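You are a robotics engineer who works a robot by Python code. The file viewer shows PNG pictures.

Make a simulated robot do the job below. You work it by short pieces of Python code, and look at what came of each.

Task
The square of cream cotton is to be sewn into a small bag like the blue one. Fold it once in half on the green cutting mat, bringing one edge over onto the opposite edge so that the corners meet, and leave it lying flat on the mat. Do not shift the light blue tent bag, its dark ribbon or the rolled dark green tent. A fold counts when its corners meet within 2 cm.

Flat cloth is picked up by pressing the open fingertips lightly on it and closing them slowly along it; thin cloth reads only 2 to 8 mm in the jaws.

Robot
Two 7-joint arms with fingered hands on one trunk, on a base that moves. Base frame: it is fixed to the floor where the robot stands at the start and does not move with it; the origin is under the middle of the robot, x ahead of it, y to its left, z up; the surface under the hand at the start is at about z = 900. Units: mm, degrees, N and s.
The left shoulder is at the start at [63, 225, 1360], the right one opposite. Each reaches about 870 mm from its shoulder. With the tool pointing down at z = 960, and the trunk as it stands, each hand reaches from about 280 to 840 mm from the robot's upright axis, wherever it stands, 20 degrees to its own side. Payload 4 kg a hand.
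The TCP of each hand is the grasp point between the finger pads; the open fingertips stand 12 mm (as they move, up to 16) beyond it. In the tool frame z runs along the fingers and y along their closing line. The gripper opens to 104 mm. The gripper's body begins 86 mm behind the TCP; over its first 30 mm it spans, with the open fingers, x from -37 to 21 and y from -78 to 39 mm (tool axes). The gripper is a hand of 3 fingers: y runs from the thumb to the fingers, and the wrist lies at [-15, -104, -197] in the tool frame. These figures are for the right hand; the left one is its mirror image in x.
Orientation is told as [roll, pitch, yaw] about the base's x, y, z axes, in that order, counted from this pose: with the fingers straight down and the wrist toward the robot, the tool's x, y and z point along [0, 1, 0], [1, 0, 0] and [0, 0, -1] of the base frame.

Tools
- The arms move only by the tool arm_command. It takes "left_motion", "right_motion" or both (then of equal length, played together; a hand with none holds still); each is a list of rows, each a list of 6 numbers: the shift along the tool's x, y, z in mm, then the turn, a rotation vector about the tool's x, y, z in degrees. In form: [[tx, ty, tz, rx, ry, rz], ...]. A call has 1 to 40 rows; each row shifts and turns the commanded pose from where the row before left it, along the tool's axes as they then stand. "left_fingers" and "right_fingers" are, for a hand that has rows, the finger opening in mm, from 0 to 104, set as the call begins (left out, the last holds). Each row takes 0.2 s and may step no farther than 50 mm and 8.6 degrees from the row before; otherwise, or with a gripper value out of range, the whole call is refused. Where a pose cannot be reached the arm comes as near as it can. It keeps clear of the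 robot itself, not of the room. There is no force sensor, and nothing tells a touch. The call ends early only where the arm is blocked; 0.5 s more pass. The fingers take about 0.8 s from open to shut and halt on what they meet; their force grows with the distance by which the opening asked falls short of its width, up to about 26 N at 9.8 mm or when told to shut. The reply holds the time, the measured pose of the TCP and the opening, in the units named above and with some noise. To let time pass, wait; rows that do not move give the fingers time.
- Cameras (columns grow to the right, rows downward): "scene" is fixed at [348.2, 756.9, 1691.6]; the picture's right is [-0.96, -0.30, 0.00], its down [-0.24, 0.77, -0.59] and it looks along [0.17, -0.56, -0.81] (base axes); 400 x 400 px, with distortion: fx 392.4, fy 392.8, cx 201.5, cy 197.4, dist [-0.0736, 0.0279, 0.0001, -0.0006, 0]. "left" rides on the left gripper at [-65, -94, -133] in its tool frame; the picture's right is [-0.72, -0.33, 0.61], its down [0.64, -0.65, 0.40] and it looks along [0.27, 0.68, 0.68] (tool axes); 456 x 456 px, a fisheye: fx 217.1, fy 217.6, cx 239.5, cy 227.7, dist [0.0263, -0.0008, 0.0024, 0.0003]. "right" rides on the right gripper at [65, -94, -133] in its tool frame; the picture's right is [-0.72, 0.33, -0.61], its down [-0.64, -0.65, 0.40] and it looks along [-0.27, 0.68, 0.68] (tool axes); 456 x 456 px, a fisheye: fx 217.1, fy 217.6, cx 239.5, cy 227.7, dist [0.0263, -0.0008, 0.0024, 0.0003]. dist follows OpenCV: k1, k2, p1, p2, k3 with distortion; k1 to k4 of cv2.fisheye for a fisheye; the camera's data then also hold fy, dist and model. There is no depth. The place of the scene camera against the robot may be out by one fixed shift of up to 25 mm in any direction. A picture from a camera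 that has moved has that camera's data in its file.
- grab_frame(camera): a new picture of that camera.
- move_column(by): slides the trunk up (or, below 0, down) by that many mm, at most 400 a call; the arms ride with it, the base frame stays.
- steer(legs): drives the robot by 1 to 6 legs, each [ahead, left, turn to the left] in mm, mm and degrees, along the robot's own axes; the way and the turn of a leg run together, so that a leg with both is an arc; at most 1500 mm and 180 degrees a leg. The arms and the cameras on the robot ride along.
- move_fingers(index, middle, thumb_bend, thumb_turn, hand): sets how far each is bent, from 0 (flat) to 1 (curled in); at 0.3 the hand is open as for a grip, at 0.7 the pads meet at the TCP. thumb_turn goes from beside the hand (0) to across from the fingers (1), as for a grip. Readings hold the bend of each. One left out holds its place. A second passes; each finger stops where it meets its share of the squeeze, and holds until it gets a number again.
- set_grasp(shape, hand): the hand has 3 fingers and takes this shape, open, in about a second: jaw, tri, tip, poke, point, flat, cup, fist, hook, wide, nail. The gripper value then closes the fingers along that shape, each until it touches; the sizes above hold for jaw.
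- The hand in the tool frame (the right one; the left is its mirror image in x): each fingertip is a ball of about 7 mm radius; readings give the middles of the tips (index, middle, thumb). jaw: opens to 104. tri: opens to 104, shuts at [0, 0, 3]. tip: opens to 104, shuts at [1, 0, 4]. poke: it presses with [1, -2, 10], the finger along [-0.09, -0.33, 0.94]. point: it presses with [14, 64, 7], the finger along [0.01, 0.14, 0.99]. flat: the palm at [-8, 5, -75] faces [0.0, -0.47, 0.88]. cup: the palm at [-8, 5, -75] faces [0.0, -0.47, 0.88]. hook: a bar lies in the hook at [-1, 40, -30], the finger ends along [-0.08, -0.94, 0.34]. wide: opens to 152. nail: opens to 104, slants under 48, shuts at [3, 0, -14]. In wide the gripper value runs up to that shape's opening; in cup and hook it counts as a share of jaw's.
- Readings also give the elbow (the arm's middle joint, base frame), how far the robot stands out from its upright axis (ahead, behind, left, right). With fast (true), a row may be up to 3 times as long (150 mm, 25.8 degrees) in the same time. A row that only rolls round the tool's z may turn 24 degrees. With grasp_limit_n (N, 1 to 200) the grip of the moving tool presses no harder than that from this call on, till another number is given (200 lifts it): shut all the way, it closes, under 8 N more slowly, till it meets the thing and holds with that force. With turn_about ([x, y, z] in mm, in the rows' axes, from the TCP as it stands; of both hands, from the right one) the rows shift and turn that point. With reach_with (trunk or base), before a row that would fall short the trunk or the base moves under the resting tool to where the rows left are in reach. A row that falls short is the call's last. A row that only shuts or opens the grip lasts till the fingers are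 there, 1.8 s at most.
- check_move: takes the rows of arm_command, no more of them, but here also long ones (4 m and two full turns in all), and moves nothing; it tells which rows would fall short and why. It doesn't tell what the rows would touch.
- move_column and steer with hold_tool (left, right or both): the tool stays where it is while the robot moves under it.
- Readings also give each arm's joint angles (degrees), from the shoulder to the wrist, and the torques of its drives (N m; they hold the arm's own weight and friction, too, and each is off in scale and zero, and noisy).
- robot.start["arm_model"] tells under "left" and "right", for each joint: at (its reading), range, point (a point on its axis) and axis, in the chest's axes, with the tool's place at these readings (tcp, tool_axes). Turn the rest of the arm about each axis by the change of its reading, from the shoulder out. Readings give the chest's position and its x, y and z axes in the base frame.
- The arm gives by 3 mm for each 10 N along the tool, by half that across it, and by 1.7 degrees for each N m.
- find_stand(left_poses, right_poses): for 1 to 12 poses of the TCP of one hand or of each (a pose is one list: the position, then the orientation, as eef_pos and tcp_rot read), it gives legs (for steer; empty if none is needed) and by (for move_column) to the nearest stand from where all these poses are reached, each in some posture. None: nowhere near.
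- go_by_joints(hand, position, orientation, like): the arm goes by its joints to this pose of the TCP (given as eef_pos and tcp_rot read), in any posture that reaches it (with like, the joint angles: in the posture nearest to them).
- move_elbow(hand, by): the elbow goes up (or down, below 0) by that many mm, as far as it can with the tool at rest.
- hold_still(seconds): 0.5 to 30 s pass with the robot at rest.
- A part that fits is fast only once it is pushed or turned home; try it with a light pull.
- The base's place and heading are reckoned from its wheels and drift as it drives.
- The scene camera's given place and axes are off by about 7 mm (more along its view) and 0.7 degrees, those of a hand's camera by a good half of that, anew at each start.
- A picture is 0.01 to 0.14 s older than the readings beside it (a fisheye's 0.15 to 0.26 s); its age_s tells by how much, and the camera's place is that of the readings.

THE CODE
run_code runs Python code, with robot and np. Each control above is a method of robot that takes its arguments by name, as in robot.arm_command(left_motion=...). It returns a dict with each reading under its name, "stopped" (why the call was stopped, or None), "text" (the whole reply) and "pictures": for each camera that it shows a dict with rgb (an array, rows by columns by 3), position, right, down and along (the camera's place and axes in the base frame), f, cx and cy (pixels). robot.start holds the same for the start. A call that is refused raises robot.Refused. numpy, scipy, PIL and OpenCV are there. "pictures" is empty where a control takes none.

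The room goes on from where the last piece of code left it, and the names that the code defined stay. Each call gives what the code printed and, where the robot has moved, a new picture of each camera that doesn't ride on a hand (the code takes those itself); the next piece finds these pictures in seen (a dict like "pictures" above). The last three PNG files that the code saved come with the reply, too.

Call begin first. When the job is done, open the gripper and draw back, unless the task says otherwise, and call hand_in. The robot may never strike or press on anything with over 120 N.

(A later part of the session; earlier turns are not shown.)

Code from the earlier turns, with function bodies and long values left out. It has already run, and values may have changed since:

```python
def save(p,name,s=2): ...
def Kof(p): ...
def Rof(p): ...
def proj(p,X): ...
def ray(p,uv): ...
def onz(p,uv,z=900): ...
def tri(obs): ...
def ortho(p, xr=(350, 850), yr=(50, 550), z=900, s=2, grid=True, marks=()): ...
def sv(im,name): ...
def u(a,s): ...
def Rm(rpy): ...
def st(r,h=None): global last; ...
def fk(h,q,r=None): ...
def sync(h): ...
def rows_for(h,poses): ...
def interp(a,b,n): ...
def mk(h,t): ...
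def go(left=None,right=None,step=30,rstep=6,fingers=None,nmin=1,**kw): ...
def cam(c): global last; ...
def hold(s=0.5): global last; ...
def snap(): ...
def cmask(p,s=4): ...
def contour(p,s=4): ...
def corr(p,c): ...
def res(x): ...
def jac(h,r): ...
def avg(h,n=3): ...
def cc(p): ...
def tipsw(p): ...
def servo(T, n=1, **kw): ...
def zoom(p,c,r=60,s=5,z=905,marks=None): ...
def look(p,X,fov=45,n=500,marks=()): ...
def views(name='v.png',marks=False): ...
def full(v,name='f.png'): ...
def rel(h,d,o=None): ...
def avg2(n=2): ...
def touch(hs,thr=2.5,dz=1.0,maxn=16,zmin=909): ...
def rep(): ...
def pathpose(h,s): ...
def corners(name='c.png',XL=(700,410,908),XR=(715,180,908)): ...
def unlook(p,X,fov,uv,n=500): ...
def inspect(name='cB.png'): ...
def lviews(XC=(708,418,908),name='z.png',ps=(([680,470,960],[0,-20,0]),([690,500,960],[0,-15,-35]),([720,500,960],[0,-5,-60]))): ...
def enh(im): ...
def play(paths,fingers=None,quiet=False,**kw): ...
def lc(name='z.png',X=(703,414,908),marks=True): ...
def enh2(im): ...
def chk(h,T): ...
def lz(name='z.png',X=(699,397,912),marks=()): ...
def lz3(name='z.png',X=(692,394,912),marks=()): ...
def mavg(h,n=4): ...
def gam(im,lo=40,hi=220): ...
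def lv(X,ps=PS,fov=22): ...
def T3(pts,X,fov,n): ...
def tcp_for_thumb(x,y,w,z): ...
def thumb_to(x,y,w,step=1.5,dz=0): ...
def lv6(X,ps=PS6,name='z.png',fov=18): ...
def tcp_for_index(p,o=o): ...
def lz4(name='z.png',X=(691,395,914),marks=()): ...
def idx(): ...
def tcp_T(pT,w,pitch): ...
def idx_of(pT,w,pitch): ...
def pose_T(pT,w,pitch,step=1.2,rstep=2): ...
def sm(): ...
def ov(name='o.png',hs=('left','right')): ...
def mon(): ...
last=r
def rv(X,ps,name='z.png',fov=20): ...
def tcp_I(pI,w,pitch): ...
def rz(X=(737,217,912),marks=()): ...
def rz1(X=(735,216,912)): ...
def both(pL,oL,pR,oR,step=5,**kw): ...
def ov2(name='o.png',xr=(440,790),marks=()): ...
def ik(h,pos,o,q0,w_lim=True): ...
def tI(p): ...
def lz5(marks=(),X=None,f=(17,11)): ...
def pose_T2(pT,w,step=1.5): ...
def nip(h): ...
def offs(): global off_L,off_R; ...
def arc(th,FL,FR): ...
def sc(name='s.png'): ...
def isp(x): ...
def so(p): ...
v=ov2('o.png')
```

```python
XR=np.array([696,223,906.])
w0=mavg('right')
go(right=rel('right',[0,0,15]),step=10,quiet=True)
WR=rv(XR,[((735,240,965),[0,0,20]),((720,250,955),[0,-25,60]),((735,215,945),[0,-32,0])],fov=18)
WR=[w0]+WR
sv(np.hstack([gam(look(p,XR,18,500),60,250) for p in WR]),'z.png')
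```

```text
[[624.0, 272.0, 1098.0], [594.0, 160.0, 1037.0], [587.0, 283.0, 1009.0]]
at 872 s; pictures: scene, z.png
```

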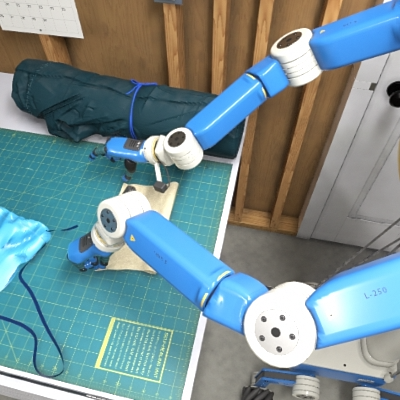

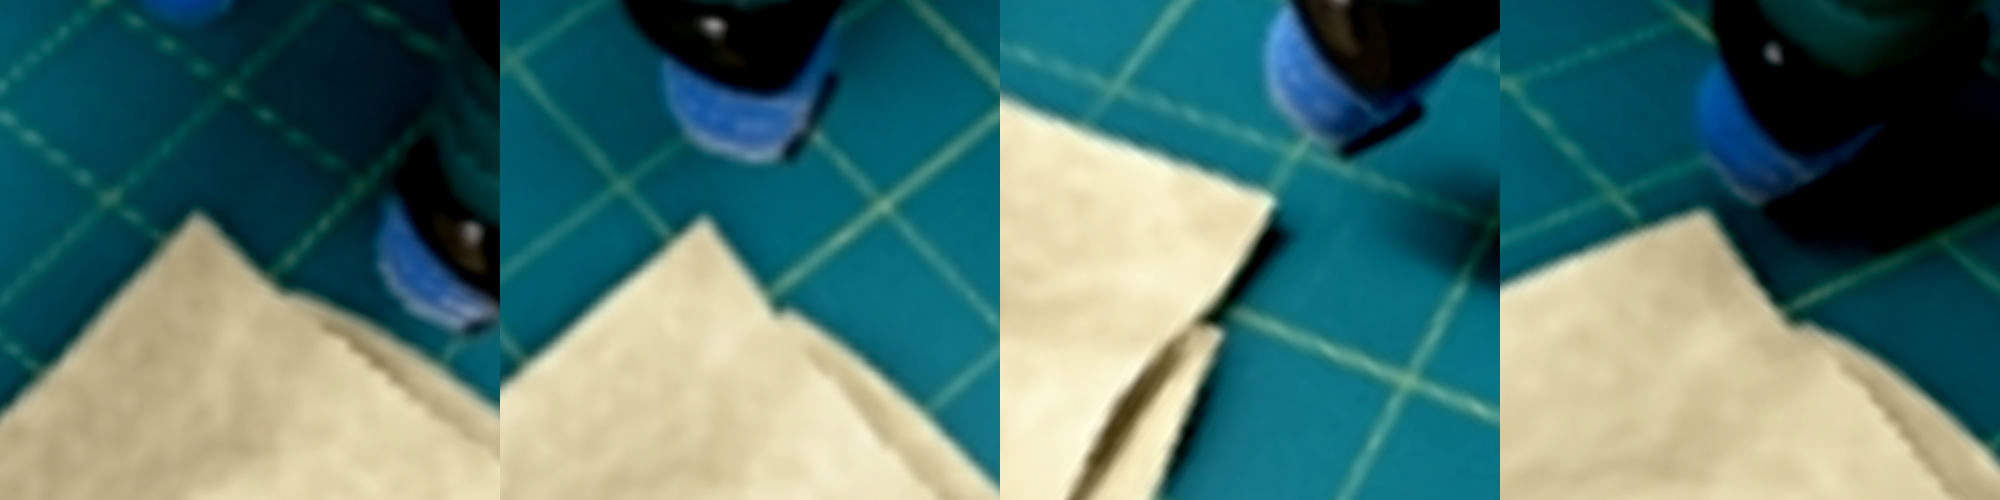

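```python
def T(W,X,fov,uvs):
    P_,res=tri([unlook(p,X,fov,uv) for p,uv in zip(W,uvs) if uv is not None]); print(P_.round(1),np.round(res,1)); return P_
a=T(WR,XR,18,[(197,208),(706,212),(1278,199),(1705,205)])
b=T(WR,XR,18,[(292,288),(789,308),(1226,328),(1806,320)])
print(a-b,np.linalg.norm(a-b))
```

```text
[704.5 224.2 906.4] [1.2 0.8 0.4 0.4]
[688.3 221.5 901.5] [1.  1.2 0.3 0.7]
[16.16027479  2.78628298  4.86833932] 17.106097796890474
at 872 s; pictures: none, as the robot has not moved
```

```python
XL=np.array([658,461,910.])
go(right=((720,230,975),[0,-15,20]),step=15,quiet=True)
WL=rv(XL,[((700,290,955),[0,-10,65]),((715,310,950),[0,-25,85])],fov=20)
wl=mavg('left')
sv(np.hstack([gam(look(p,XL,f,500,marks=tipsw(wl)),40,250) for p,f in zip(WL+[wl],[16,16,28])]),'z.png'); sc()
```

```text
t: 873.2
left_eef_pos: [655.5, 458.6, 920.6]
left_tcp_rot: [-0.4, 4.9, 25.6]
left_gripper_width: 9.3
left_shape: tip
left_bend: [0.71, 1.0, 0.67, 1.0]
left_fingertips: [[-1.3, 6.4, 1.7], [9.1, -1.7, -59.0], [-0.2, -7.3, 1.3]]
left_joint angles: [43.8, 22.6, -38.4, 62.5, 17.5, -68.0, 57.0]
left_joint
Traceback (most recent call last):
  File "code119", line 2, in <module>
    go(right=((720,230,975),[0,-15,20]),step=15,quiet=True)
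    ~~^^^^^^^^^^^^^^^^^^^^^^^^^^^^^^^^^^^^^^^^^^^^^^^^^^^^^
  File "code5", line 32, in go
    return play({h:interp(CMD[h],t,n) for h,t in T.items()},fingers,**kw)
  File "code30", line 8, in play
    print(r['text'][:300]); sync(h); raise RuntimeError(f'{h} off by {e:.1f} mm {ea:.1f} deg')
                                     ^^^^^^^^^^^^^^^^^^^^^^^^^^^^^^^^^^^^^^^^^^^^^^^^^^^^^^^^^
RuntimeError: right off by 19.6 mm 14.7 deg
at 873 s; pictures: scene
```

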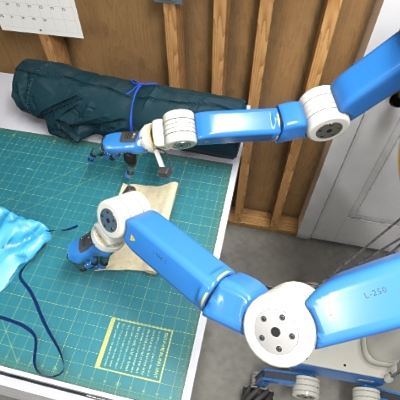

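```python
print(last['text']); print(last['stopped'])
print([j['range'] for j in robot.start['arm_model']['right']['joints']] if 'joints' in robot.start['arm_model']['right'] else robot.start['arm_model']['right'])
```

```text
t: 873.2
left_eef_pos: [655.5, 458.6, 920.6]
left_tcp_rot: [-0.4, 4.9, 25.6]
left_gripper_width: 9.3
left_shape: tip
left_bend: [0.71, 1.0, 0.67, 1.0]
left_fingertips: [[-1.3, 6.4, 1.7], [9.1, -1.7, -59.0], [-0.2, -7.3, 1.3]]
left_joint angles: [43.8, 22.6, -38.4, 62.5, 17.5, -68.0, 57.0]
left_joint torques: [25.82, 3.71, 4.51, 3.83, -0.46, 0.28, 0.11]
left_elbow: [268.8, 555.9, 1163.1]
right_eef_pos: [730.8, 225.8, 959.2]
right_tcp_rot: [-0.6, -24.8, 9.2]
right_gripper_width: 80.6
right_shape: tip
right_bend: [0.39, 0.93, 0.38, 0.99]
right_fingertips: [[-0.4, 45.6, 4.4], [-8.5, -3.2, -47.7], [0.4, -48.9, 2.4]]
right_joint angles: [31.7, 1.7, -13.5, 66.0, 164.0, 36.8, -150.3]
right_joint torques: [14.3, -1.42, 1.04, 7.88, -0.26, -0.76, 0.0]
right_elbow: [264.0, 44.5, 1101.1]
right hand out of reach, approached as far as the arm can: row 3 (row 3: joint 5 at its end (1 is at the shoulder); short by 6.0 mm and 4.0 degrees)
right joints allow a turn about the tool's z of: [20.0, 0.0]
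trunk travel left (down, up): [-774.0, 166.0]
robot x, y, heading: [-23.5, 228.0, 5.4]
stands out: [802.0, 330.0, 379.0, 300.0]
chest position: [-17.7, 227.2, 1359.1]
chest axes: [[0.9953, 0.0969, -0.0033], [-0.0969, 0.9953, 0.0], [0.0033, 0.0003, 1.0]]
None
{'at': [61.89, 21.72, -55.56, 91.34, -150.38, 89.26, -111.76], 'range': [[-66.0, 170.0], [-23.0, 147.0], [-147.0, 147.0], [2.0, 144.0], [-164.0, 164.0], [-115.0, 115.0], [-172.0, 172.0]], 'point': [[67.2, -157.5, 0.7], [85.5, -224.2, 11.1], [170.0, -244.7, -29.6], [376.8, -264.9, -118.4], [434.5, -175.6, -108.8], [500.4, 26.4, -61.7], [533.6, 26.5, -105.5]], 'axis': [[-0.0006, -0.9559, 0.2938], [-0.4694, -0.2591, -0.8441], [0.8802, -0.2135, -0.4239], [0.3473, -0.3189, 0.8818], [0.3028, 0.9281, 0.2164], [-0.7406, 0.3721, -0.5596], [0.6038, 0.0029, -0.7972]], 'slides': [False, False, False, False, False, False, False], 'tcp': [605.3, 42.2, -258.6], 'tool_axes': [[-0.0006, 1.0, 0.0032], [1.0, 0.0006, 0.0024], [0.0024, 0.0032, -1.0]]}
at 873 s; pictures: none, as the robot has not moved
```

```python
go(right=((690,200,1060),[0,-20,-5]),step=20)
go(right=((600,150,1180),[0,-10,-10]),step=25)
print(last['right_joint angles'])
r=robot.go_by_joints(hand='right',position=[600,150,1180],orientation=[0,0,10],like=[60,22,-50,95,20,-85,55])
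last=r; sync('right'); print(r['stopped'],r['right_eef_pos'],r['right_tcp_rot'],r['right_joint angles'],r['left_eef_pos'],r['left_gripper_width'])
sc()
```

```text
right t 875.0 [688.1, 197.6, 1059.0] [0.0, -20.2, -4.9] err [-1.9 -2.4 -1. ] w 80.6
  right t 876.8 [597.9, 148.8, 1182.2] [0.3, -10.2, -10.0] err [-2.1 -1.2  2.2] w 80.6
[35.2, 2.1, -8.0, 113.2, 164.2, 104.4, -155.3]
None [600.8, 150.4, 1181.1] [0.1, 0.0, 9.9] [50.7, 43.2, -32.4, 108.1, 41.7, -92.8, 46.5] [655.2, 458.5, 921.0] 9.3
at 883 s; pictures: scene, s.png
```

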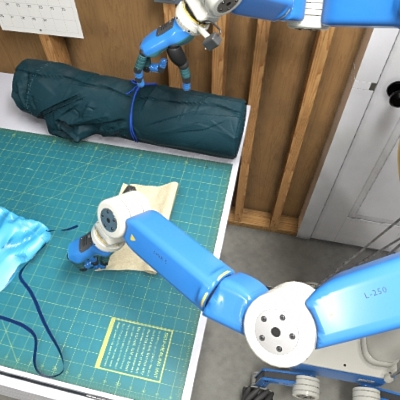

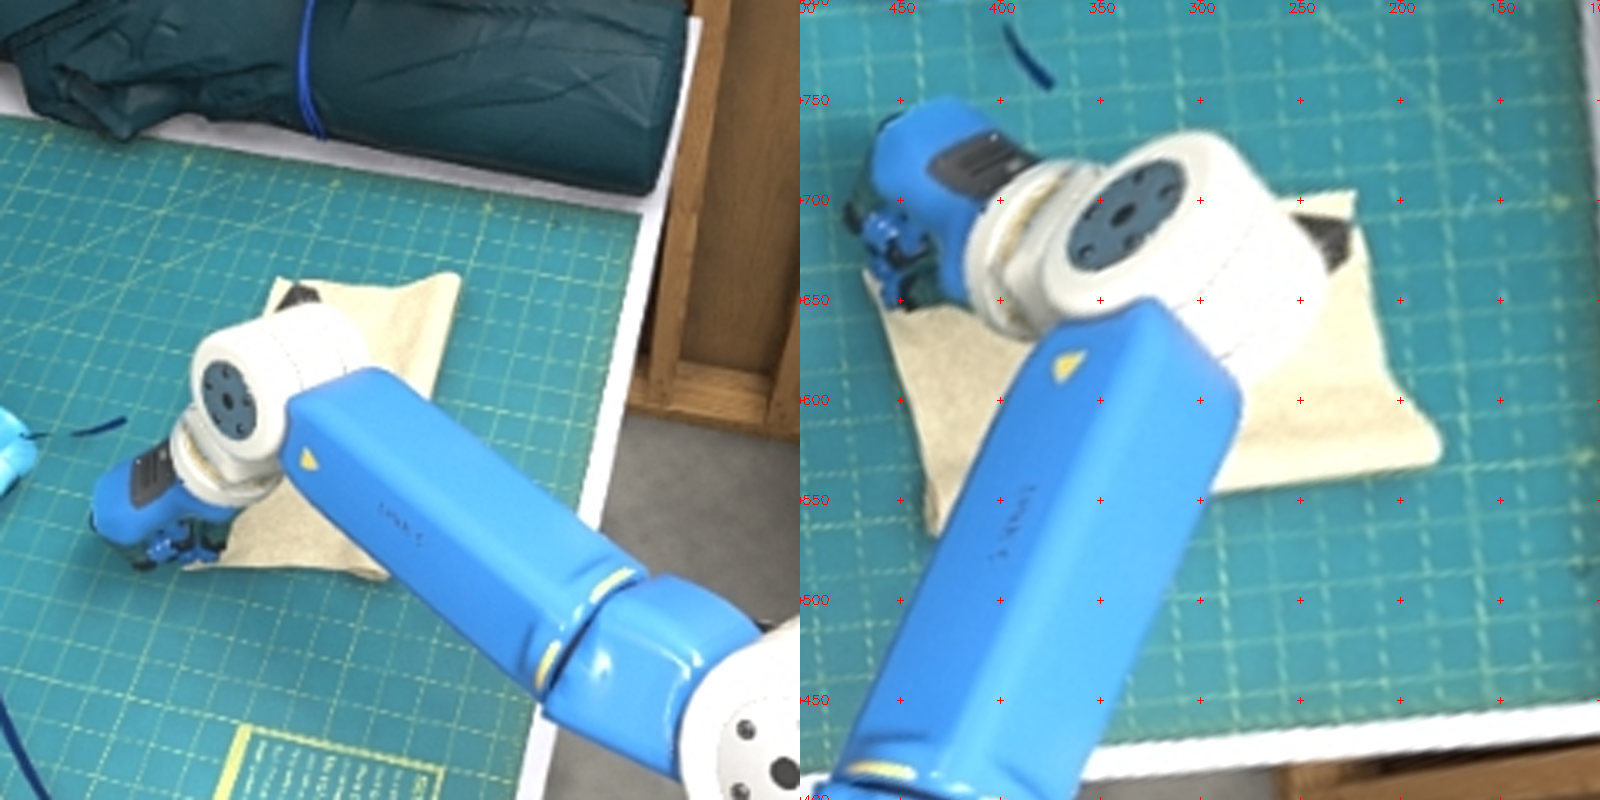

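```python
go(right=((660,220,1030),[0,0,30]),step=25,fingers={'right':14})
WL=[]
for pos,o in [((690,280,955),[0,-5,55]),((700,300,950),[0,-12,80])]:
    go(right=(pos,o),step=15); hold(0.7); WL.append(mavg('right')); print(last['right_joint angles'])
wl=mavg('left')
sv(np.hstack([gam(look(p,XL,f,500,marks=tipsw(wl)),30,230) for p,f in zip(WL+[wl],[16,16,28])]),'z.png')
```

```text
right t 885.1 [659.2, 220.1, 1029.9] [-0.2, -0.1, 30.2] err [-0.8  0.1 -0.1] w 14.6
  right t 887.7 [688.6, 278.8, 953.0] [0.0, -4.9, 54.8] err [-1.4 -1.2 -2. ] w 14.6
[53.6, 17.9, -43.1, 48.7, 66.9, -45.0, -27.7]
  right t 889.9 [696.9, 293.7, 949.8] [0.4, -9.4, 71.4] err [-3.1 -6.3 -0.2] w 14.6
t: 889.9
left_eef_pos: [655.0, 459.2, 920.7]
left_tcp_rot: [-0.4, 4.9, 25.6]
left_gripper_width: 9.3
left_shape: tip
left_bend: [0.71, 1.0, 0.67, 1.0]
left_fingertips: [[-1.3, 6.4, 1.7], [9.1, -1.7, -59.0], [-0.6, -6.9, 1.2]]
left_joint angles: [43.7, 22.6, -38.3, 62.7, 17.5, -68.1, 57.1]
left_joint
Traceback (most recent call last):
  File "code122", line 4, in <module>
    go(right=(pos,o),step=15); hold(0.7); WL.append(mavg('right')); print(last['right_joint angles'])
    ~~^^^^^^^^^^^^^^^^^^^^^^^
  File "code5", line 32, in go
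    return play({h:interp(CMD[h],t,n) for h,t in T.items()},fingers,**kw)
  File "code30", line 8, in play
    print(r['text'][:300]); sync(h); raise RuntimeError(f'{h} off by {e:.1f} mm {ea:.1f} deg')
                                     ^^^^^^^^^^^^^^^^^^^^^^^^^^^^^^^^^^^^^^^^^^^^^^^^^^^^^^^^^
RuntimeError: right off by 7.0 mm 8.9 deg
at 890 s; pictures: scene
```

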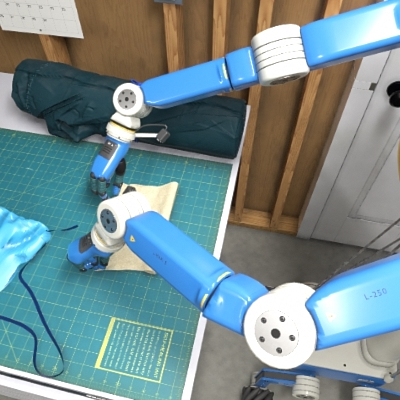

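```python
print([l for l in last['text'].split('\n') if 'right hand' in l or 'right_joint a' in l or 'right joints' in l])
hold(0.7); WL.append(mavg('right'))
wl=mavg('left')
sv(np.hstack([gam(look(p,XL,f,500,marks=tipsw(wl)),30,230) for p,f in zip(WL+[wl],[16,16,28])]),'z.png')
```

```text
['right_joint angles: [66.7, 5.8, -31.5, 9.6, 91.3, -51.6, -78.6]', 'right hand out of reach, approached as far as the arm can: row 4 (row 4: the arm is stretched; short by 3.0 mm and 4.0 degrees)', "right joints allow a turn about the tool's z of: [0.0, 0.0]"]
Traceback (most recent call last):
  File "code123", line 4, in <module>
    sv(np.hstack([gam(look(p,XL,f,500,marks=tipsw(wl)),30,230) for p,f in zip(WL+[wl],[16,16,28])]),'z.png')
                                            ~~~~~^^^^
  File "code11", line 4, in tipsw
    def tipsw(p): return p['tcp']+p['tips']@Rm(p['rot']).T
                         ~^^^^^^^
KeyError: 'tcp'
at 891 s; pictures: scene
```

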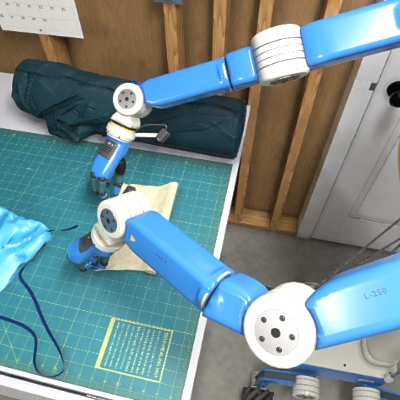

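```python
tl=tipsw(snap()['left']); print(tl.round(1))
sv(np.hstack([gam(look(p,XL,f,500,marks=tl[[0,2]]),30,230) for p,f in zip(WL+[wl],[16,16,28])]),'z.png')
```

```text
[[661.4 460.7 918.5]
 [654.1 469.2 979.6]
 [649.2 455.6 920.1]]
at 891 s; pictures: z.png
```

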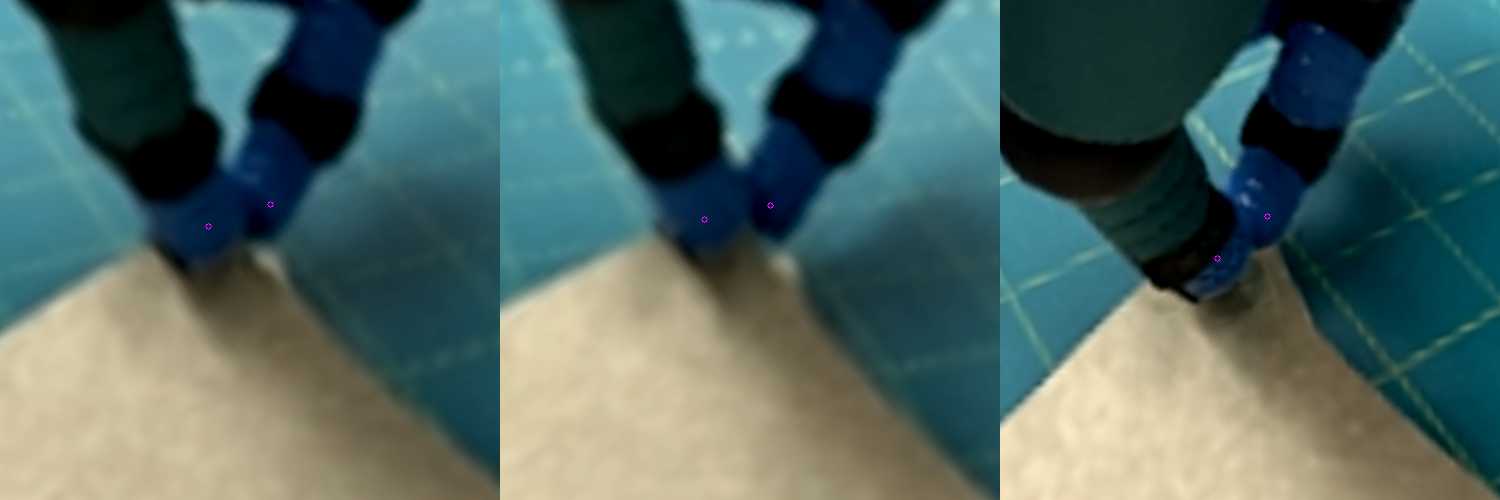

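```python
go(right=((680,265,958),[0,0,45]),step=10)
go(right=((672,243,945),[0,12,25]),step=10,fingers={'right':30}); hold(0.7)
def tipw(h,i=0,n=3):
    o=[]
    for _ in range(n):
        r=hold(0.5); o.append(np.array(r[h+'_eef_pos'])+np.array(r[h+'_fingertips'])@Rm(r[h+'_tcp_rot']).T)
    return np.mean(o,0)
t=tipw('right'); print(t.round(1))
go(right=rel('right',np.array([693,250,919])-t[0]),step=5)
t=tipw('right'); print(t.round(1))
go(right=rel('right',np.array([693,250,917])-t[0]),step=5)
t=tipw('right'); print(t.round(1))
v=snap(); sv(np.hstack([look(v['right'],t[0],35,600,marks=[t[0],[t[0][0],t[0][1],904]]),ortho(cc(v['right']),(600,750),(170,320),904,4)]),'z.png')
```

```text
right t 892.1 [678.2, 265.1, 958.2] [0.0, -0.1, 44.9] err [-1.8  0.1  0.2] w 14.6
  right t 893.3 [669.8, 241.9, 945.8] [-0.3, 11.9, 24.8] err [-2.2 -1.1  0.8] w 29.2
[[688.9 250.8 937.4]
 [679.3 237.3 992.9]
 [649.2 232.5 947.3]]
  right t 896.7 [674.4, 241.2, 926.4] [-0.2, 11.9, 24.9] err [-1.7 -1.  -0.2] w 29.2
[[693.5 250.  918.3]
 [683.9 236.5 973.9]
 [653.8 231.7 928.3]]
  right t 898.8 [675.1, 239.7, 925.4] [-0.2, 11.9, 24.9] err [-0.6 -2.5  0.1] w 29.2
[[694.4 248.8 917.3]
 [684.9 235.3 972.9]
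 [654.8 230.5 927.3]]
at 900 s; pictures: scene, z.png
```

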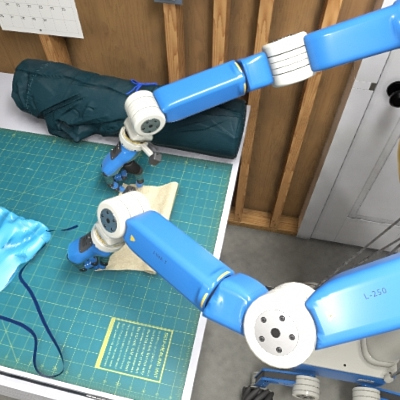

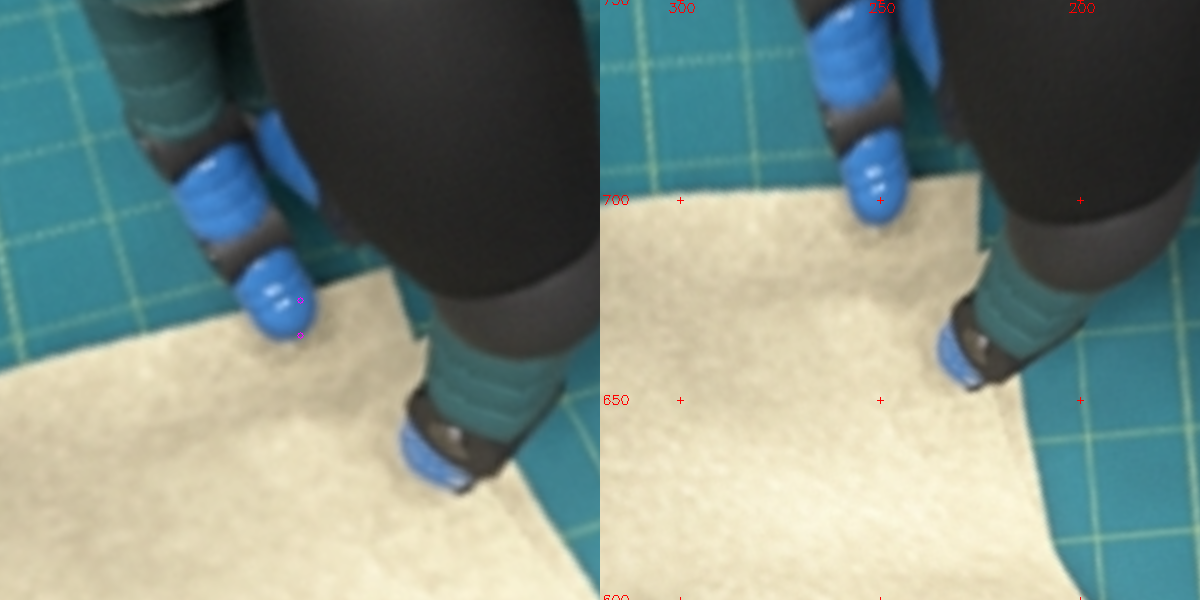

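```python
go(right=rel('right',[0,0,-3]),quiet=True)
touch(['right'],thr=1.8,dz=0.8,zmin=917)
t=tipw('right'); print(t.round(1))
def zr(name='z.png'):
    v=snap(); sv(np.hstack([ortho(cc(v['left']),(610,730),(380,500),904,5),ortho(cc(v['right']),(620,740),(190,310),904,5)]),name); return v
v=zr()
```

```text
right cmd 921.5 z 921.8 F 0.0 |
 right cmd 920.7 z 921.8 F 0.3 |
 right cmd 919.9 z 921.0 F 0.2 |
 right cmd 919.1 z 920.2 F 0.0 |
 right cmd 918.3 z 919.8 F 1.0 |
 right cmd 917.5 z 919.1 F 2.7 |
[[693.1 250.9 910.8]
 [683.5 237.3 966.3]
 [653.4 232.7 920.7]]
at 913 s; pictures: scene, z.png
```

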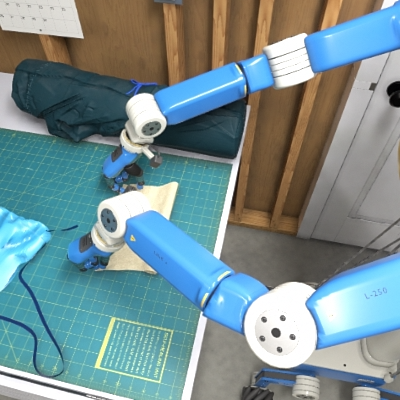

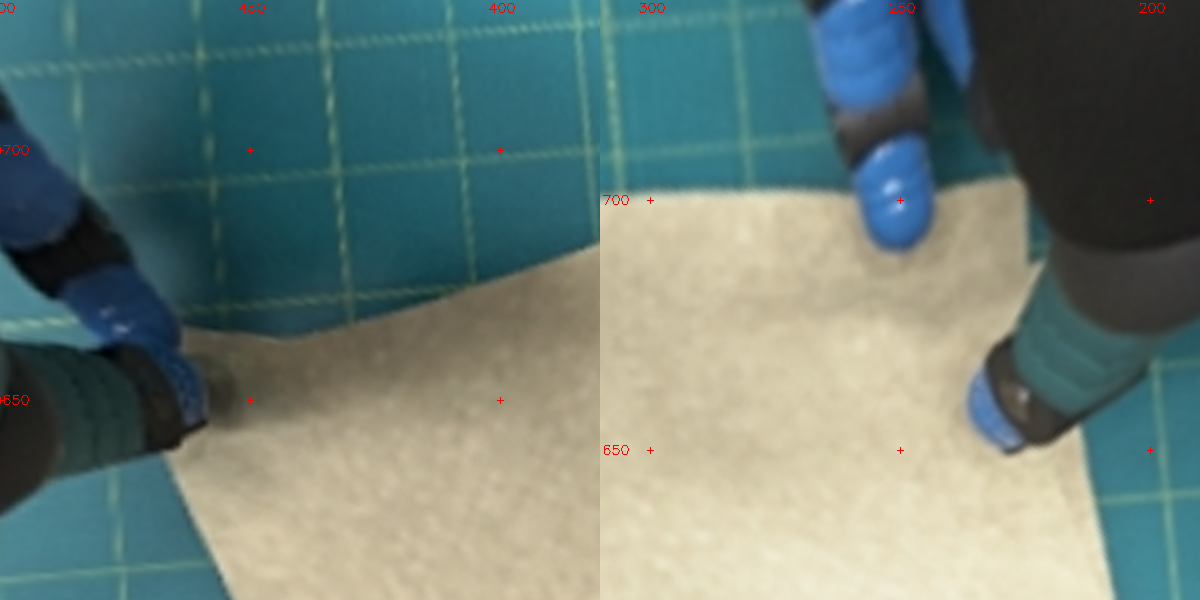

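```python
go(left=rel('left',[2.5,-2.5,0]),right=rel('right',[-5.5,-5,0.3]),step=1)
t=tipw('right'); print(t.round(1))
v=zr(); v=ov2('o.png')
```

```text
left t 914.9 [658.1, 457.1, 921.2] [-0.4, 4.9, 25.6] err [-0.1  0.  -0.6] w 9.3
  right t 914.9 [669.3, 237.1, 918.9] [-0.2, 11.6, 24.8] err [-0.9 -0.1  1.1] w 29.0
[[686.8 245.3 910.8]
 [678.  232.  966. ]
 [647.9 227.3 920.4]]
at 917 s; pictures: scene, z.png, o.png
```

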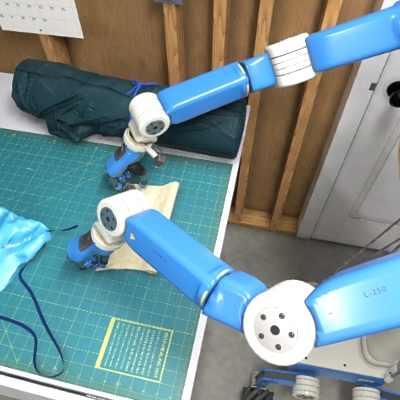

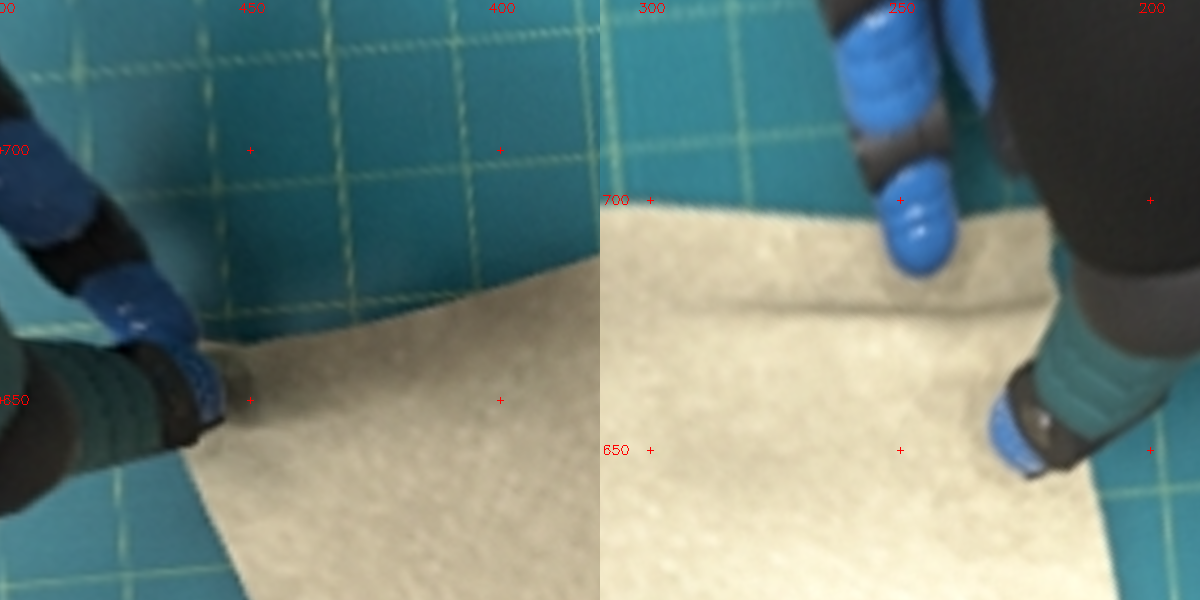

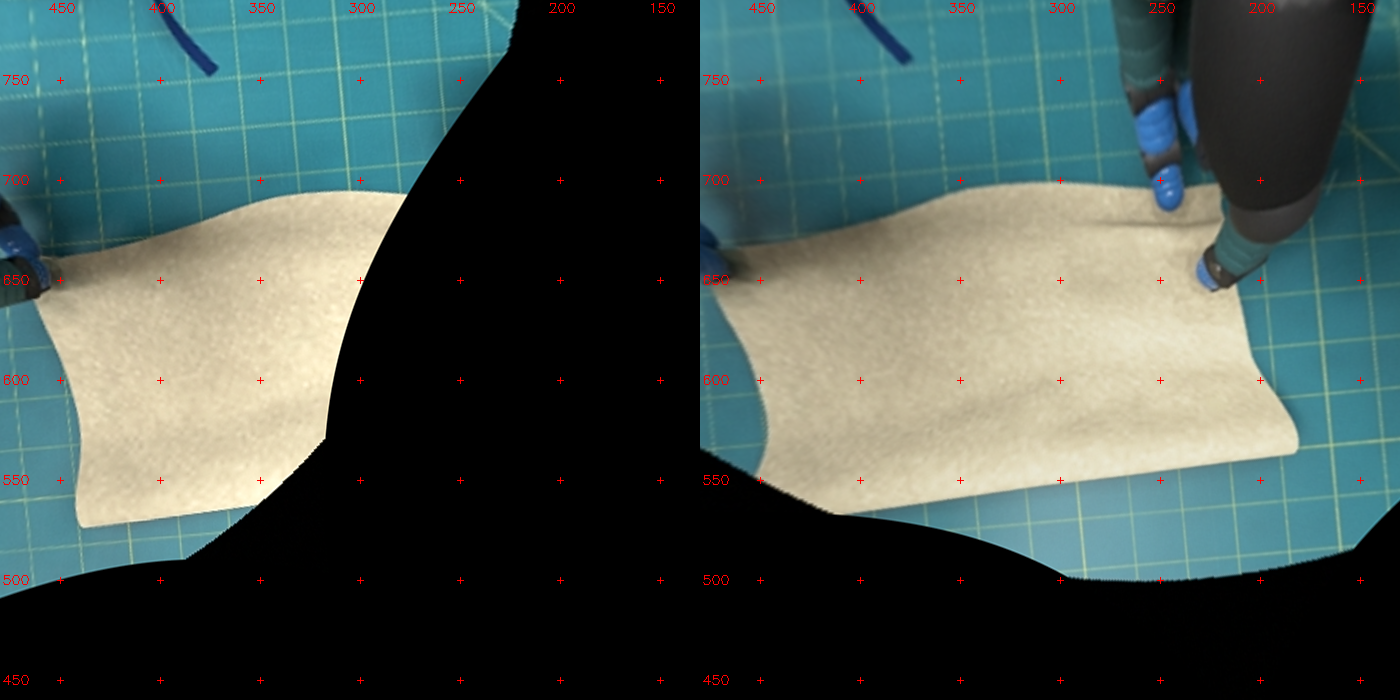

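```python
go(right=rel('right',[0,0,6]),step=1.5)
go(right=rel('right',[5,0,25]),step=6)
XR=np.array([694,221,906.])
WR=[]
for pos,o in [((690,200,958),[0,0,5]),((715,250,958),[0,-10,55])]:
    go(right=(pos,o),step=15,fingers={'right':60},quiet=True); hold(0.7); WR.append(mavg('right'))
sv(np.hstack([gam(look(p,XR,18,500),60,250) for p in WR]),'z.png')
v=ov2('o.png'); sc()
```

```text
right t 918.4 [667.5, 237.0, 924.0] [-0.2, 11.7, 24.9] err [-2.7 -0.2  0.2] w 31.1
  right t 919.7 [674.4, 237.7, 949.1] [-0.2, 11.7, 24.9] err [-0.8  0.5  0.3] w 31.1
at 926 s; pictures: scene, z.png, o.png, s.png
```

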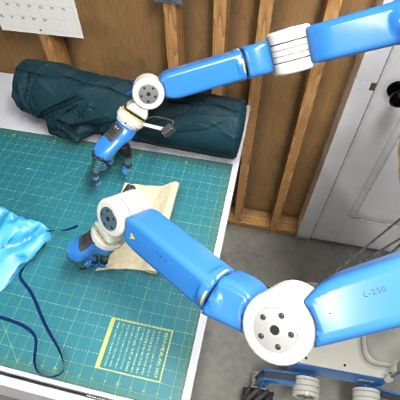

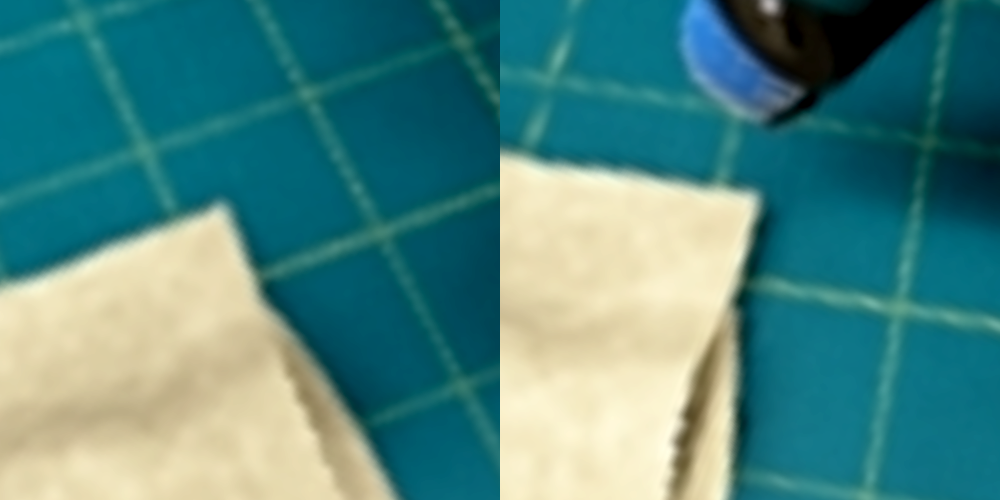

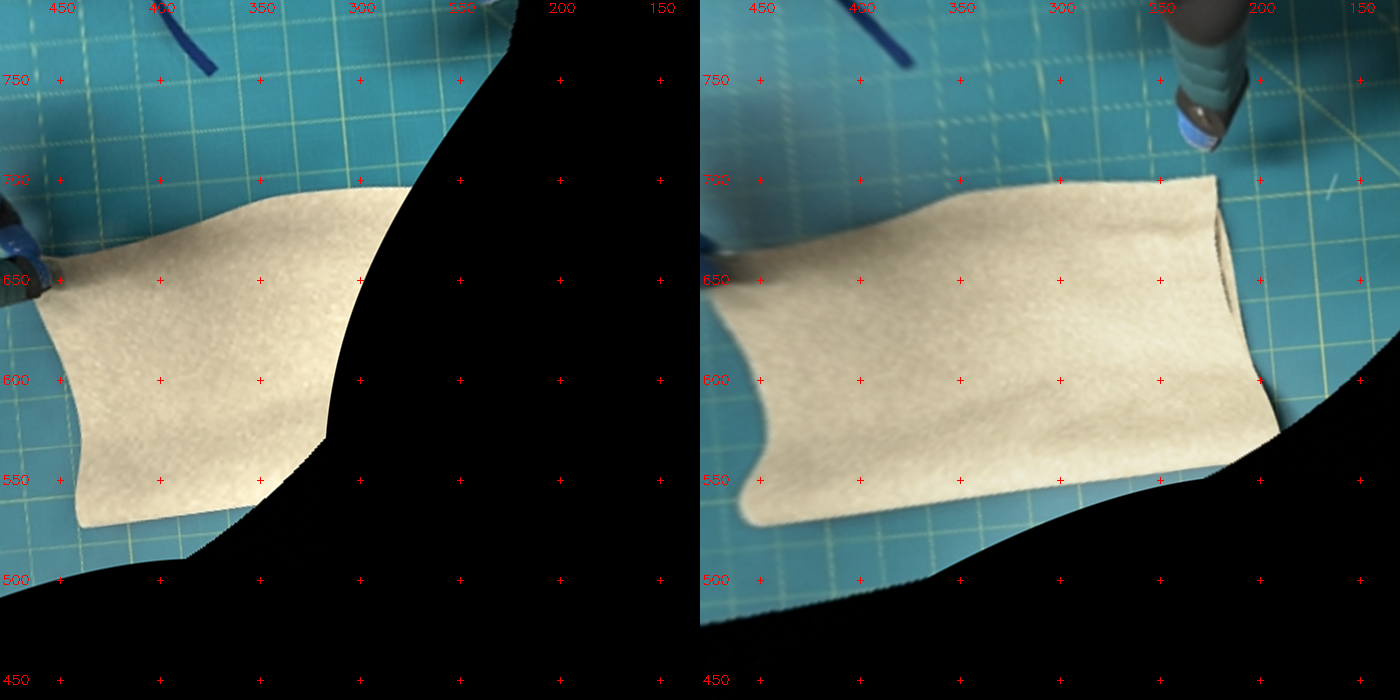

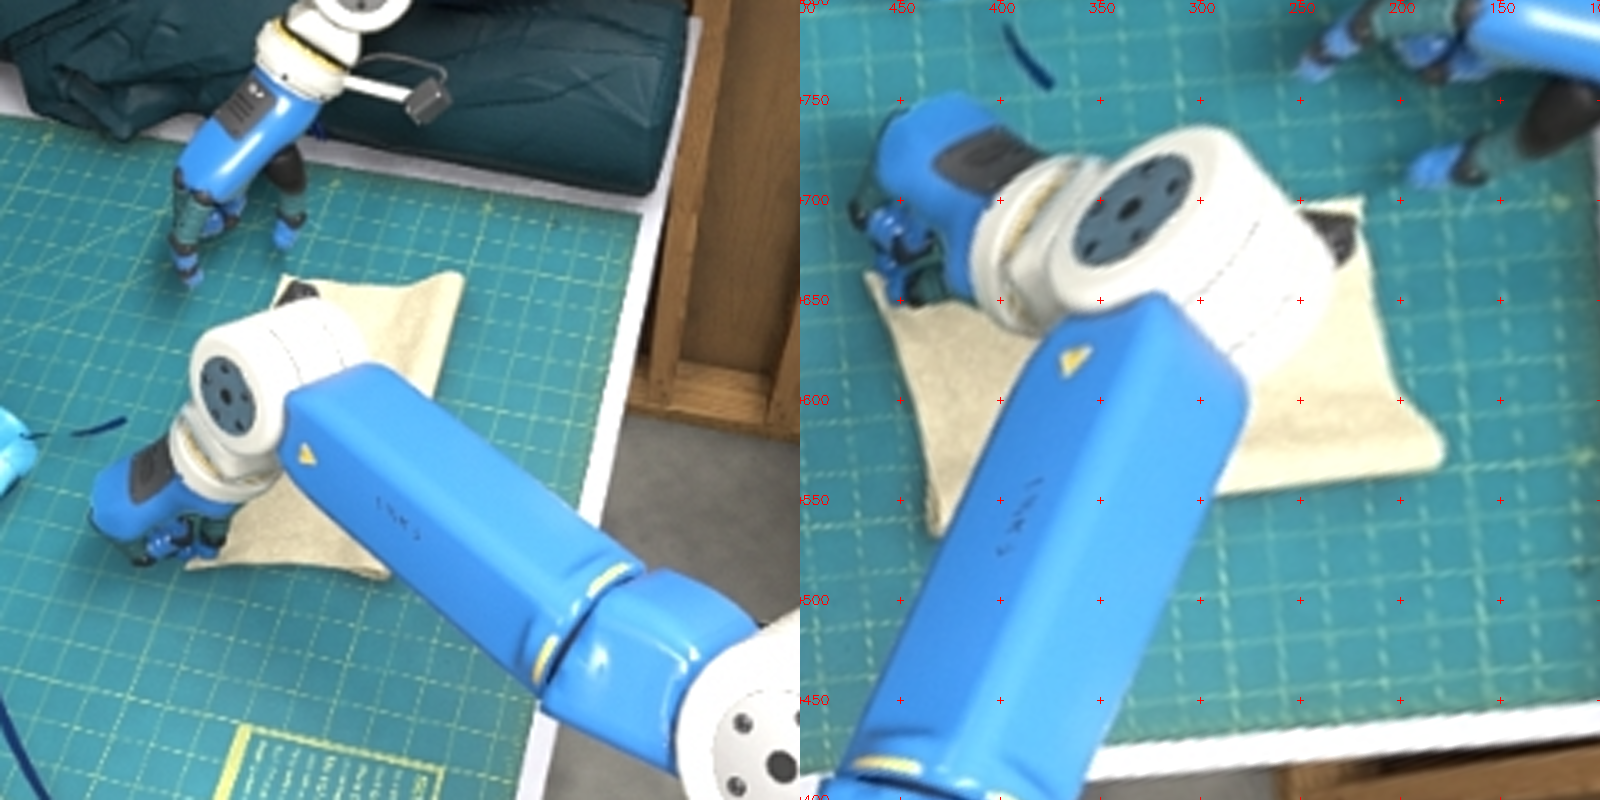

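```python
a=T(WR,XR,18,[(226,199),(764,194)])
b=T(WR,XR,18,[(270,303),(737,300)])
print(a-b,np.linalg.norm(a-b))
for uv in [[(226,199),(764,194)],[(270,303),(737,300)]]:
    for p,u in zip(WR,uv):
        q,px=unlook(p,XR,18,u); d=ray(q,px)[0]; print((q['position']+d*(904.5-q['position'][2])/d[2]).round(1))
sv(np.hstack([enh2(look(p,[686,221,905],12,600)) for p in WR]),'z.png')
```

```text
[702.8 221.7 905.8] [0.1 0.1]
[686.5 220.7 905.1] [0.6 0.6]
[16.30586395  1.00891817  0.71632786] 16.352744133162773
[703.7 221.4 904.5]
[703.4 221.9 904.5]
[686.1 220.7 904.5]
[687.5 220.8 904.5]
at 926 s; pictures: z.png
```

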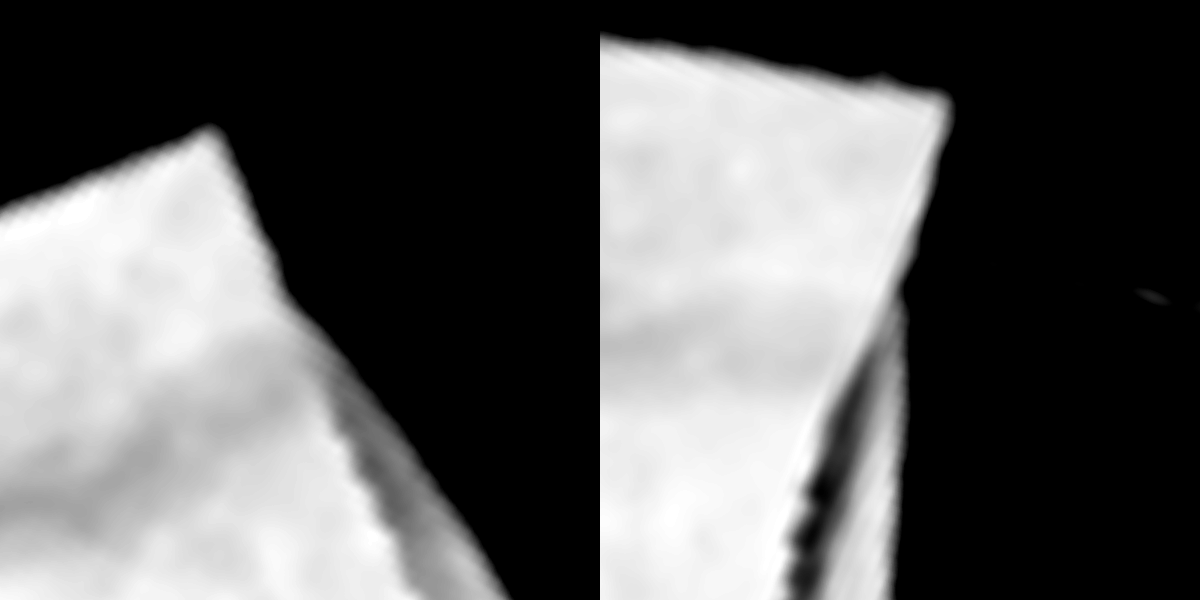

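```python
go(right=((690,230,975),[0,0,35]),step=10,quiet=True)
go(left=rel('left',[0,0,1.0]),fingers={'left':20},nmin=4)
v=views('v0.png')
go(left=rel('left',[0,0,7]),fingers={'left':38},nmin=4)
go(left=rel('left',[0,0,28]),step=6)
hold(); v=views('v.png'); v=ov2('o.png')
```

```text
left t 929.0 [658.7, 456.9, 921.2] [-0.4, 4.8, 25.6] err [ 0.5 -0.2 -1.6] w 22.5
  left t 930.1 [656.5, 456.7, 927.7] [-0.5, 4.8, 25.6] err [-1.7 -0.4 -2.1] w 39.2
  left t 931.6 [657.0, 457.1, 955.6] [-0.4, 4.8, 25.6] err [-1.2  0.  -2.2] w 39.2
at 933 s; pictures: scene, v0.png, v.png, o.png
```

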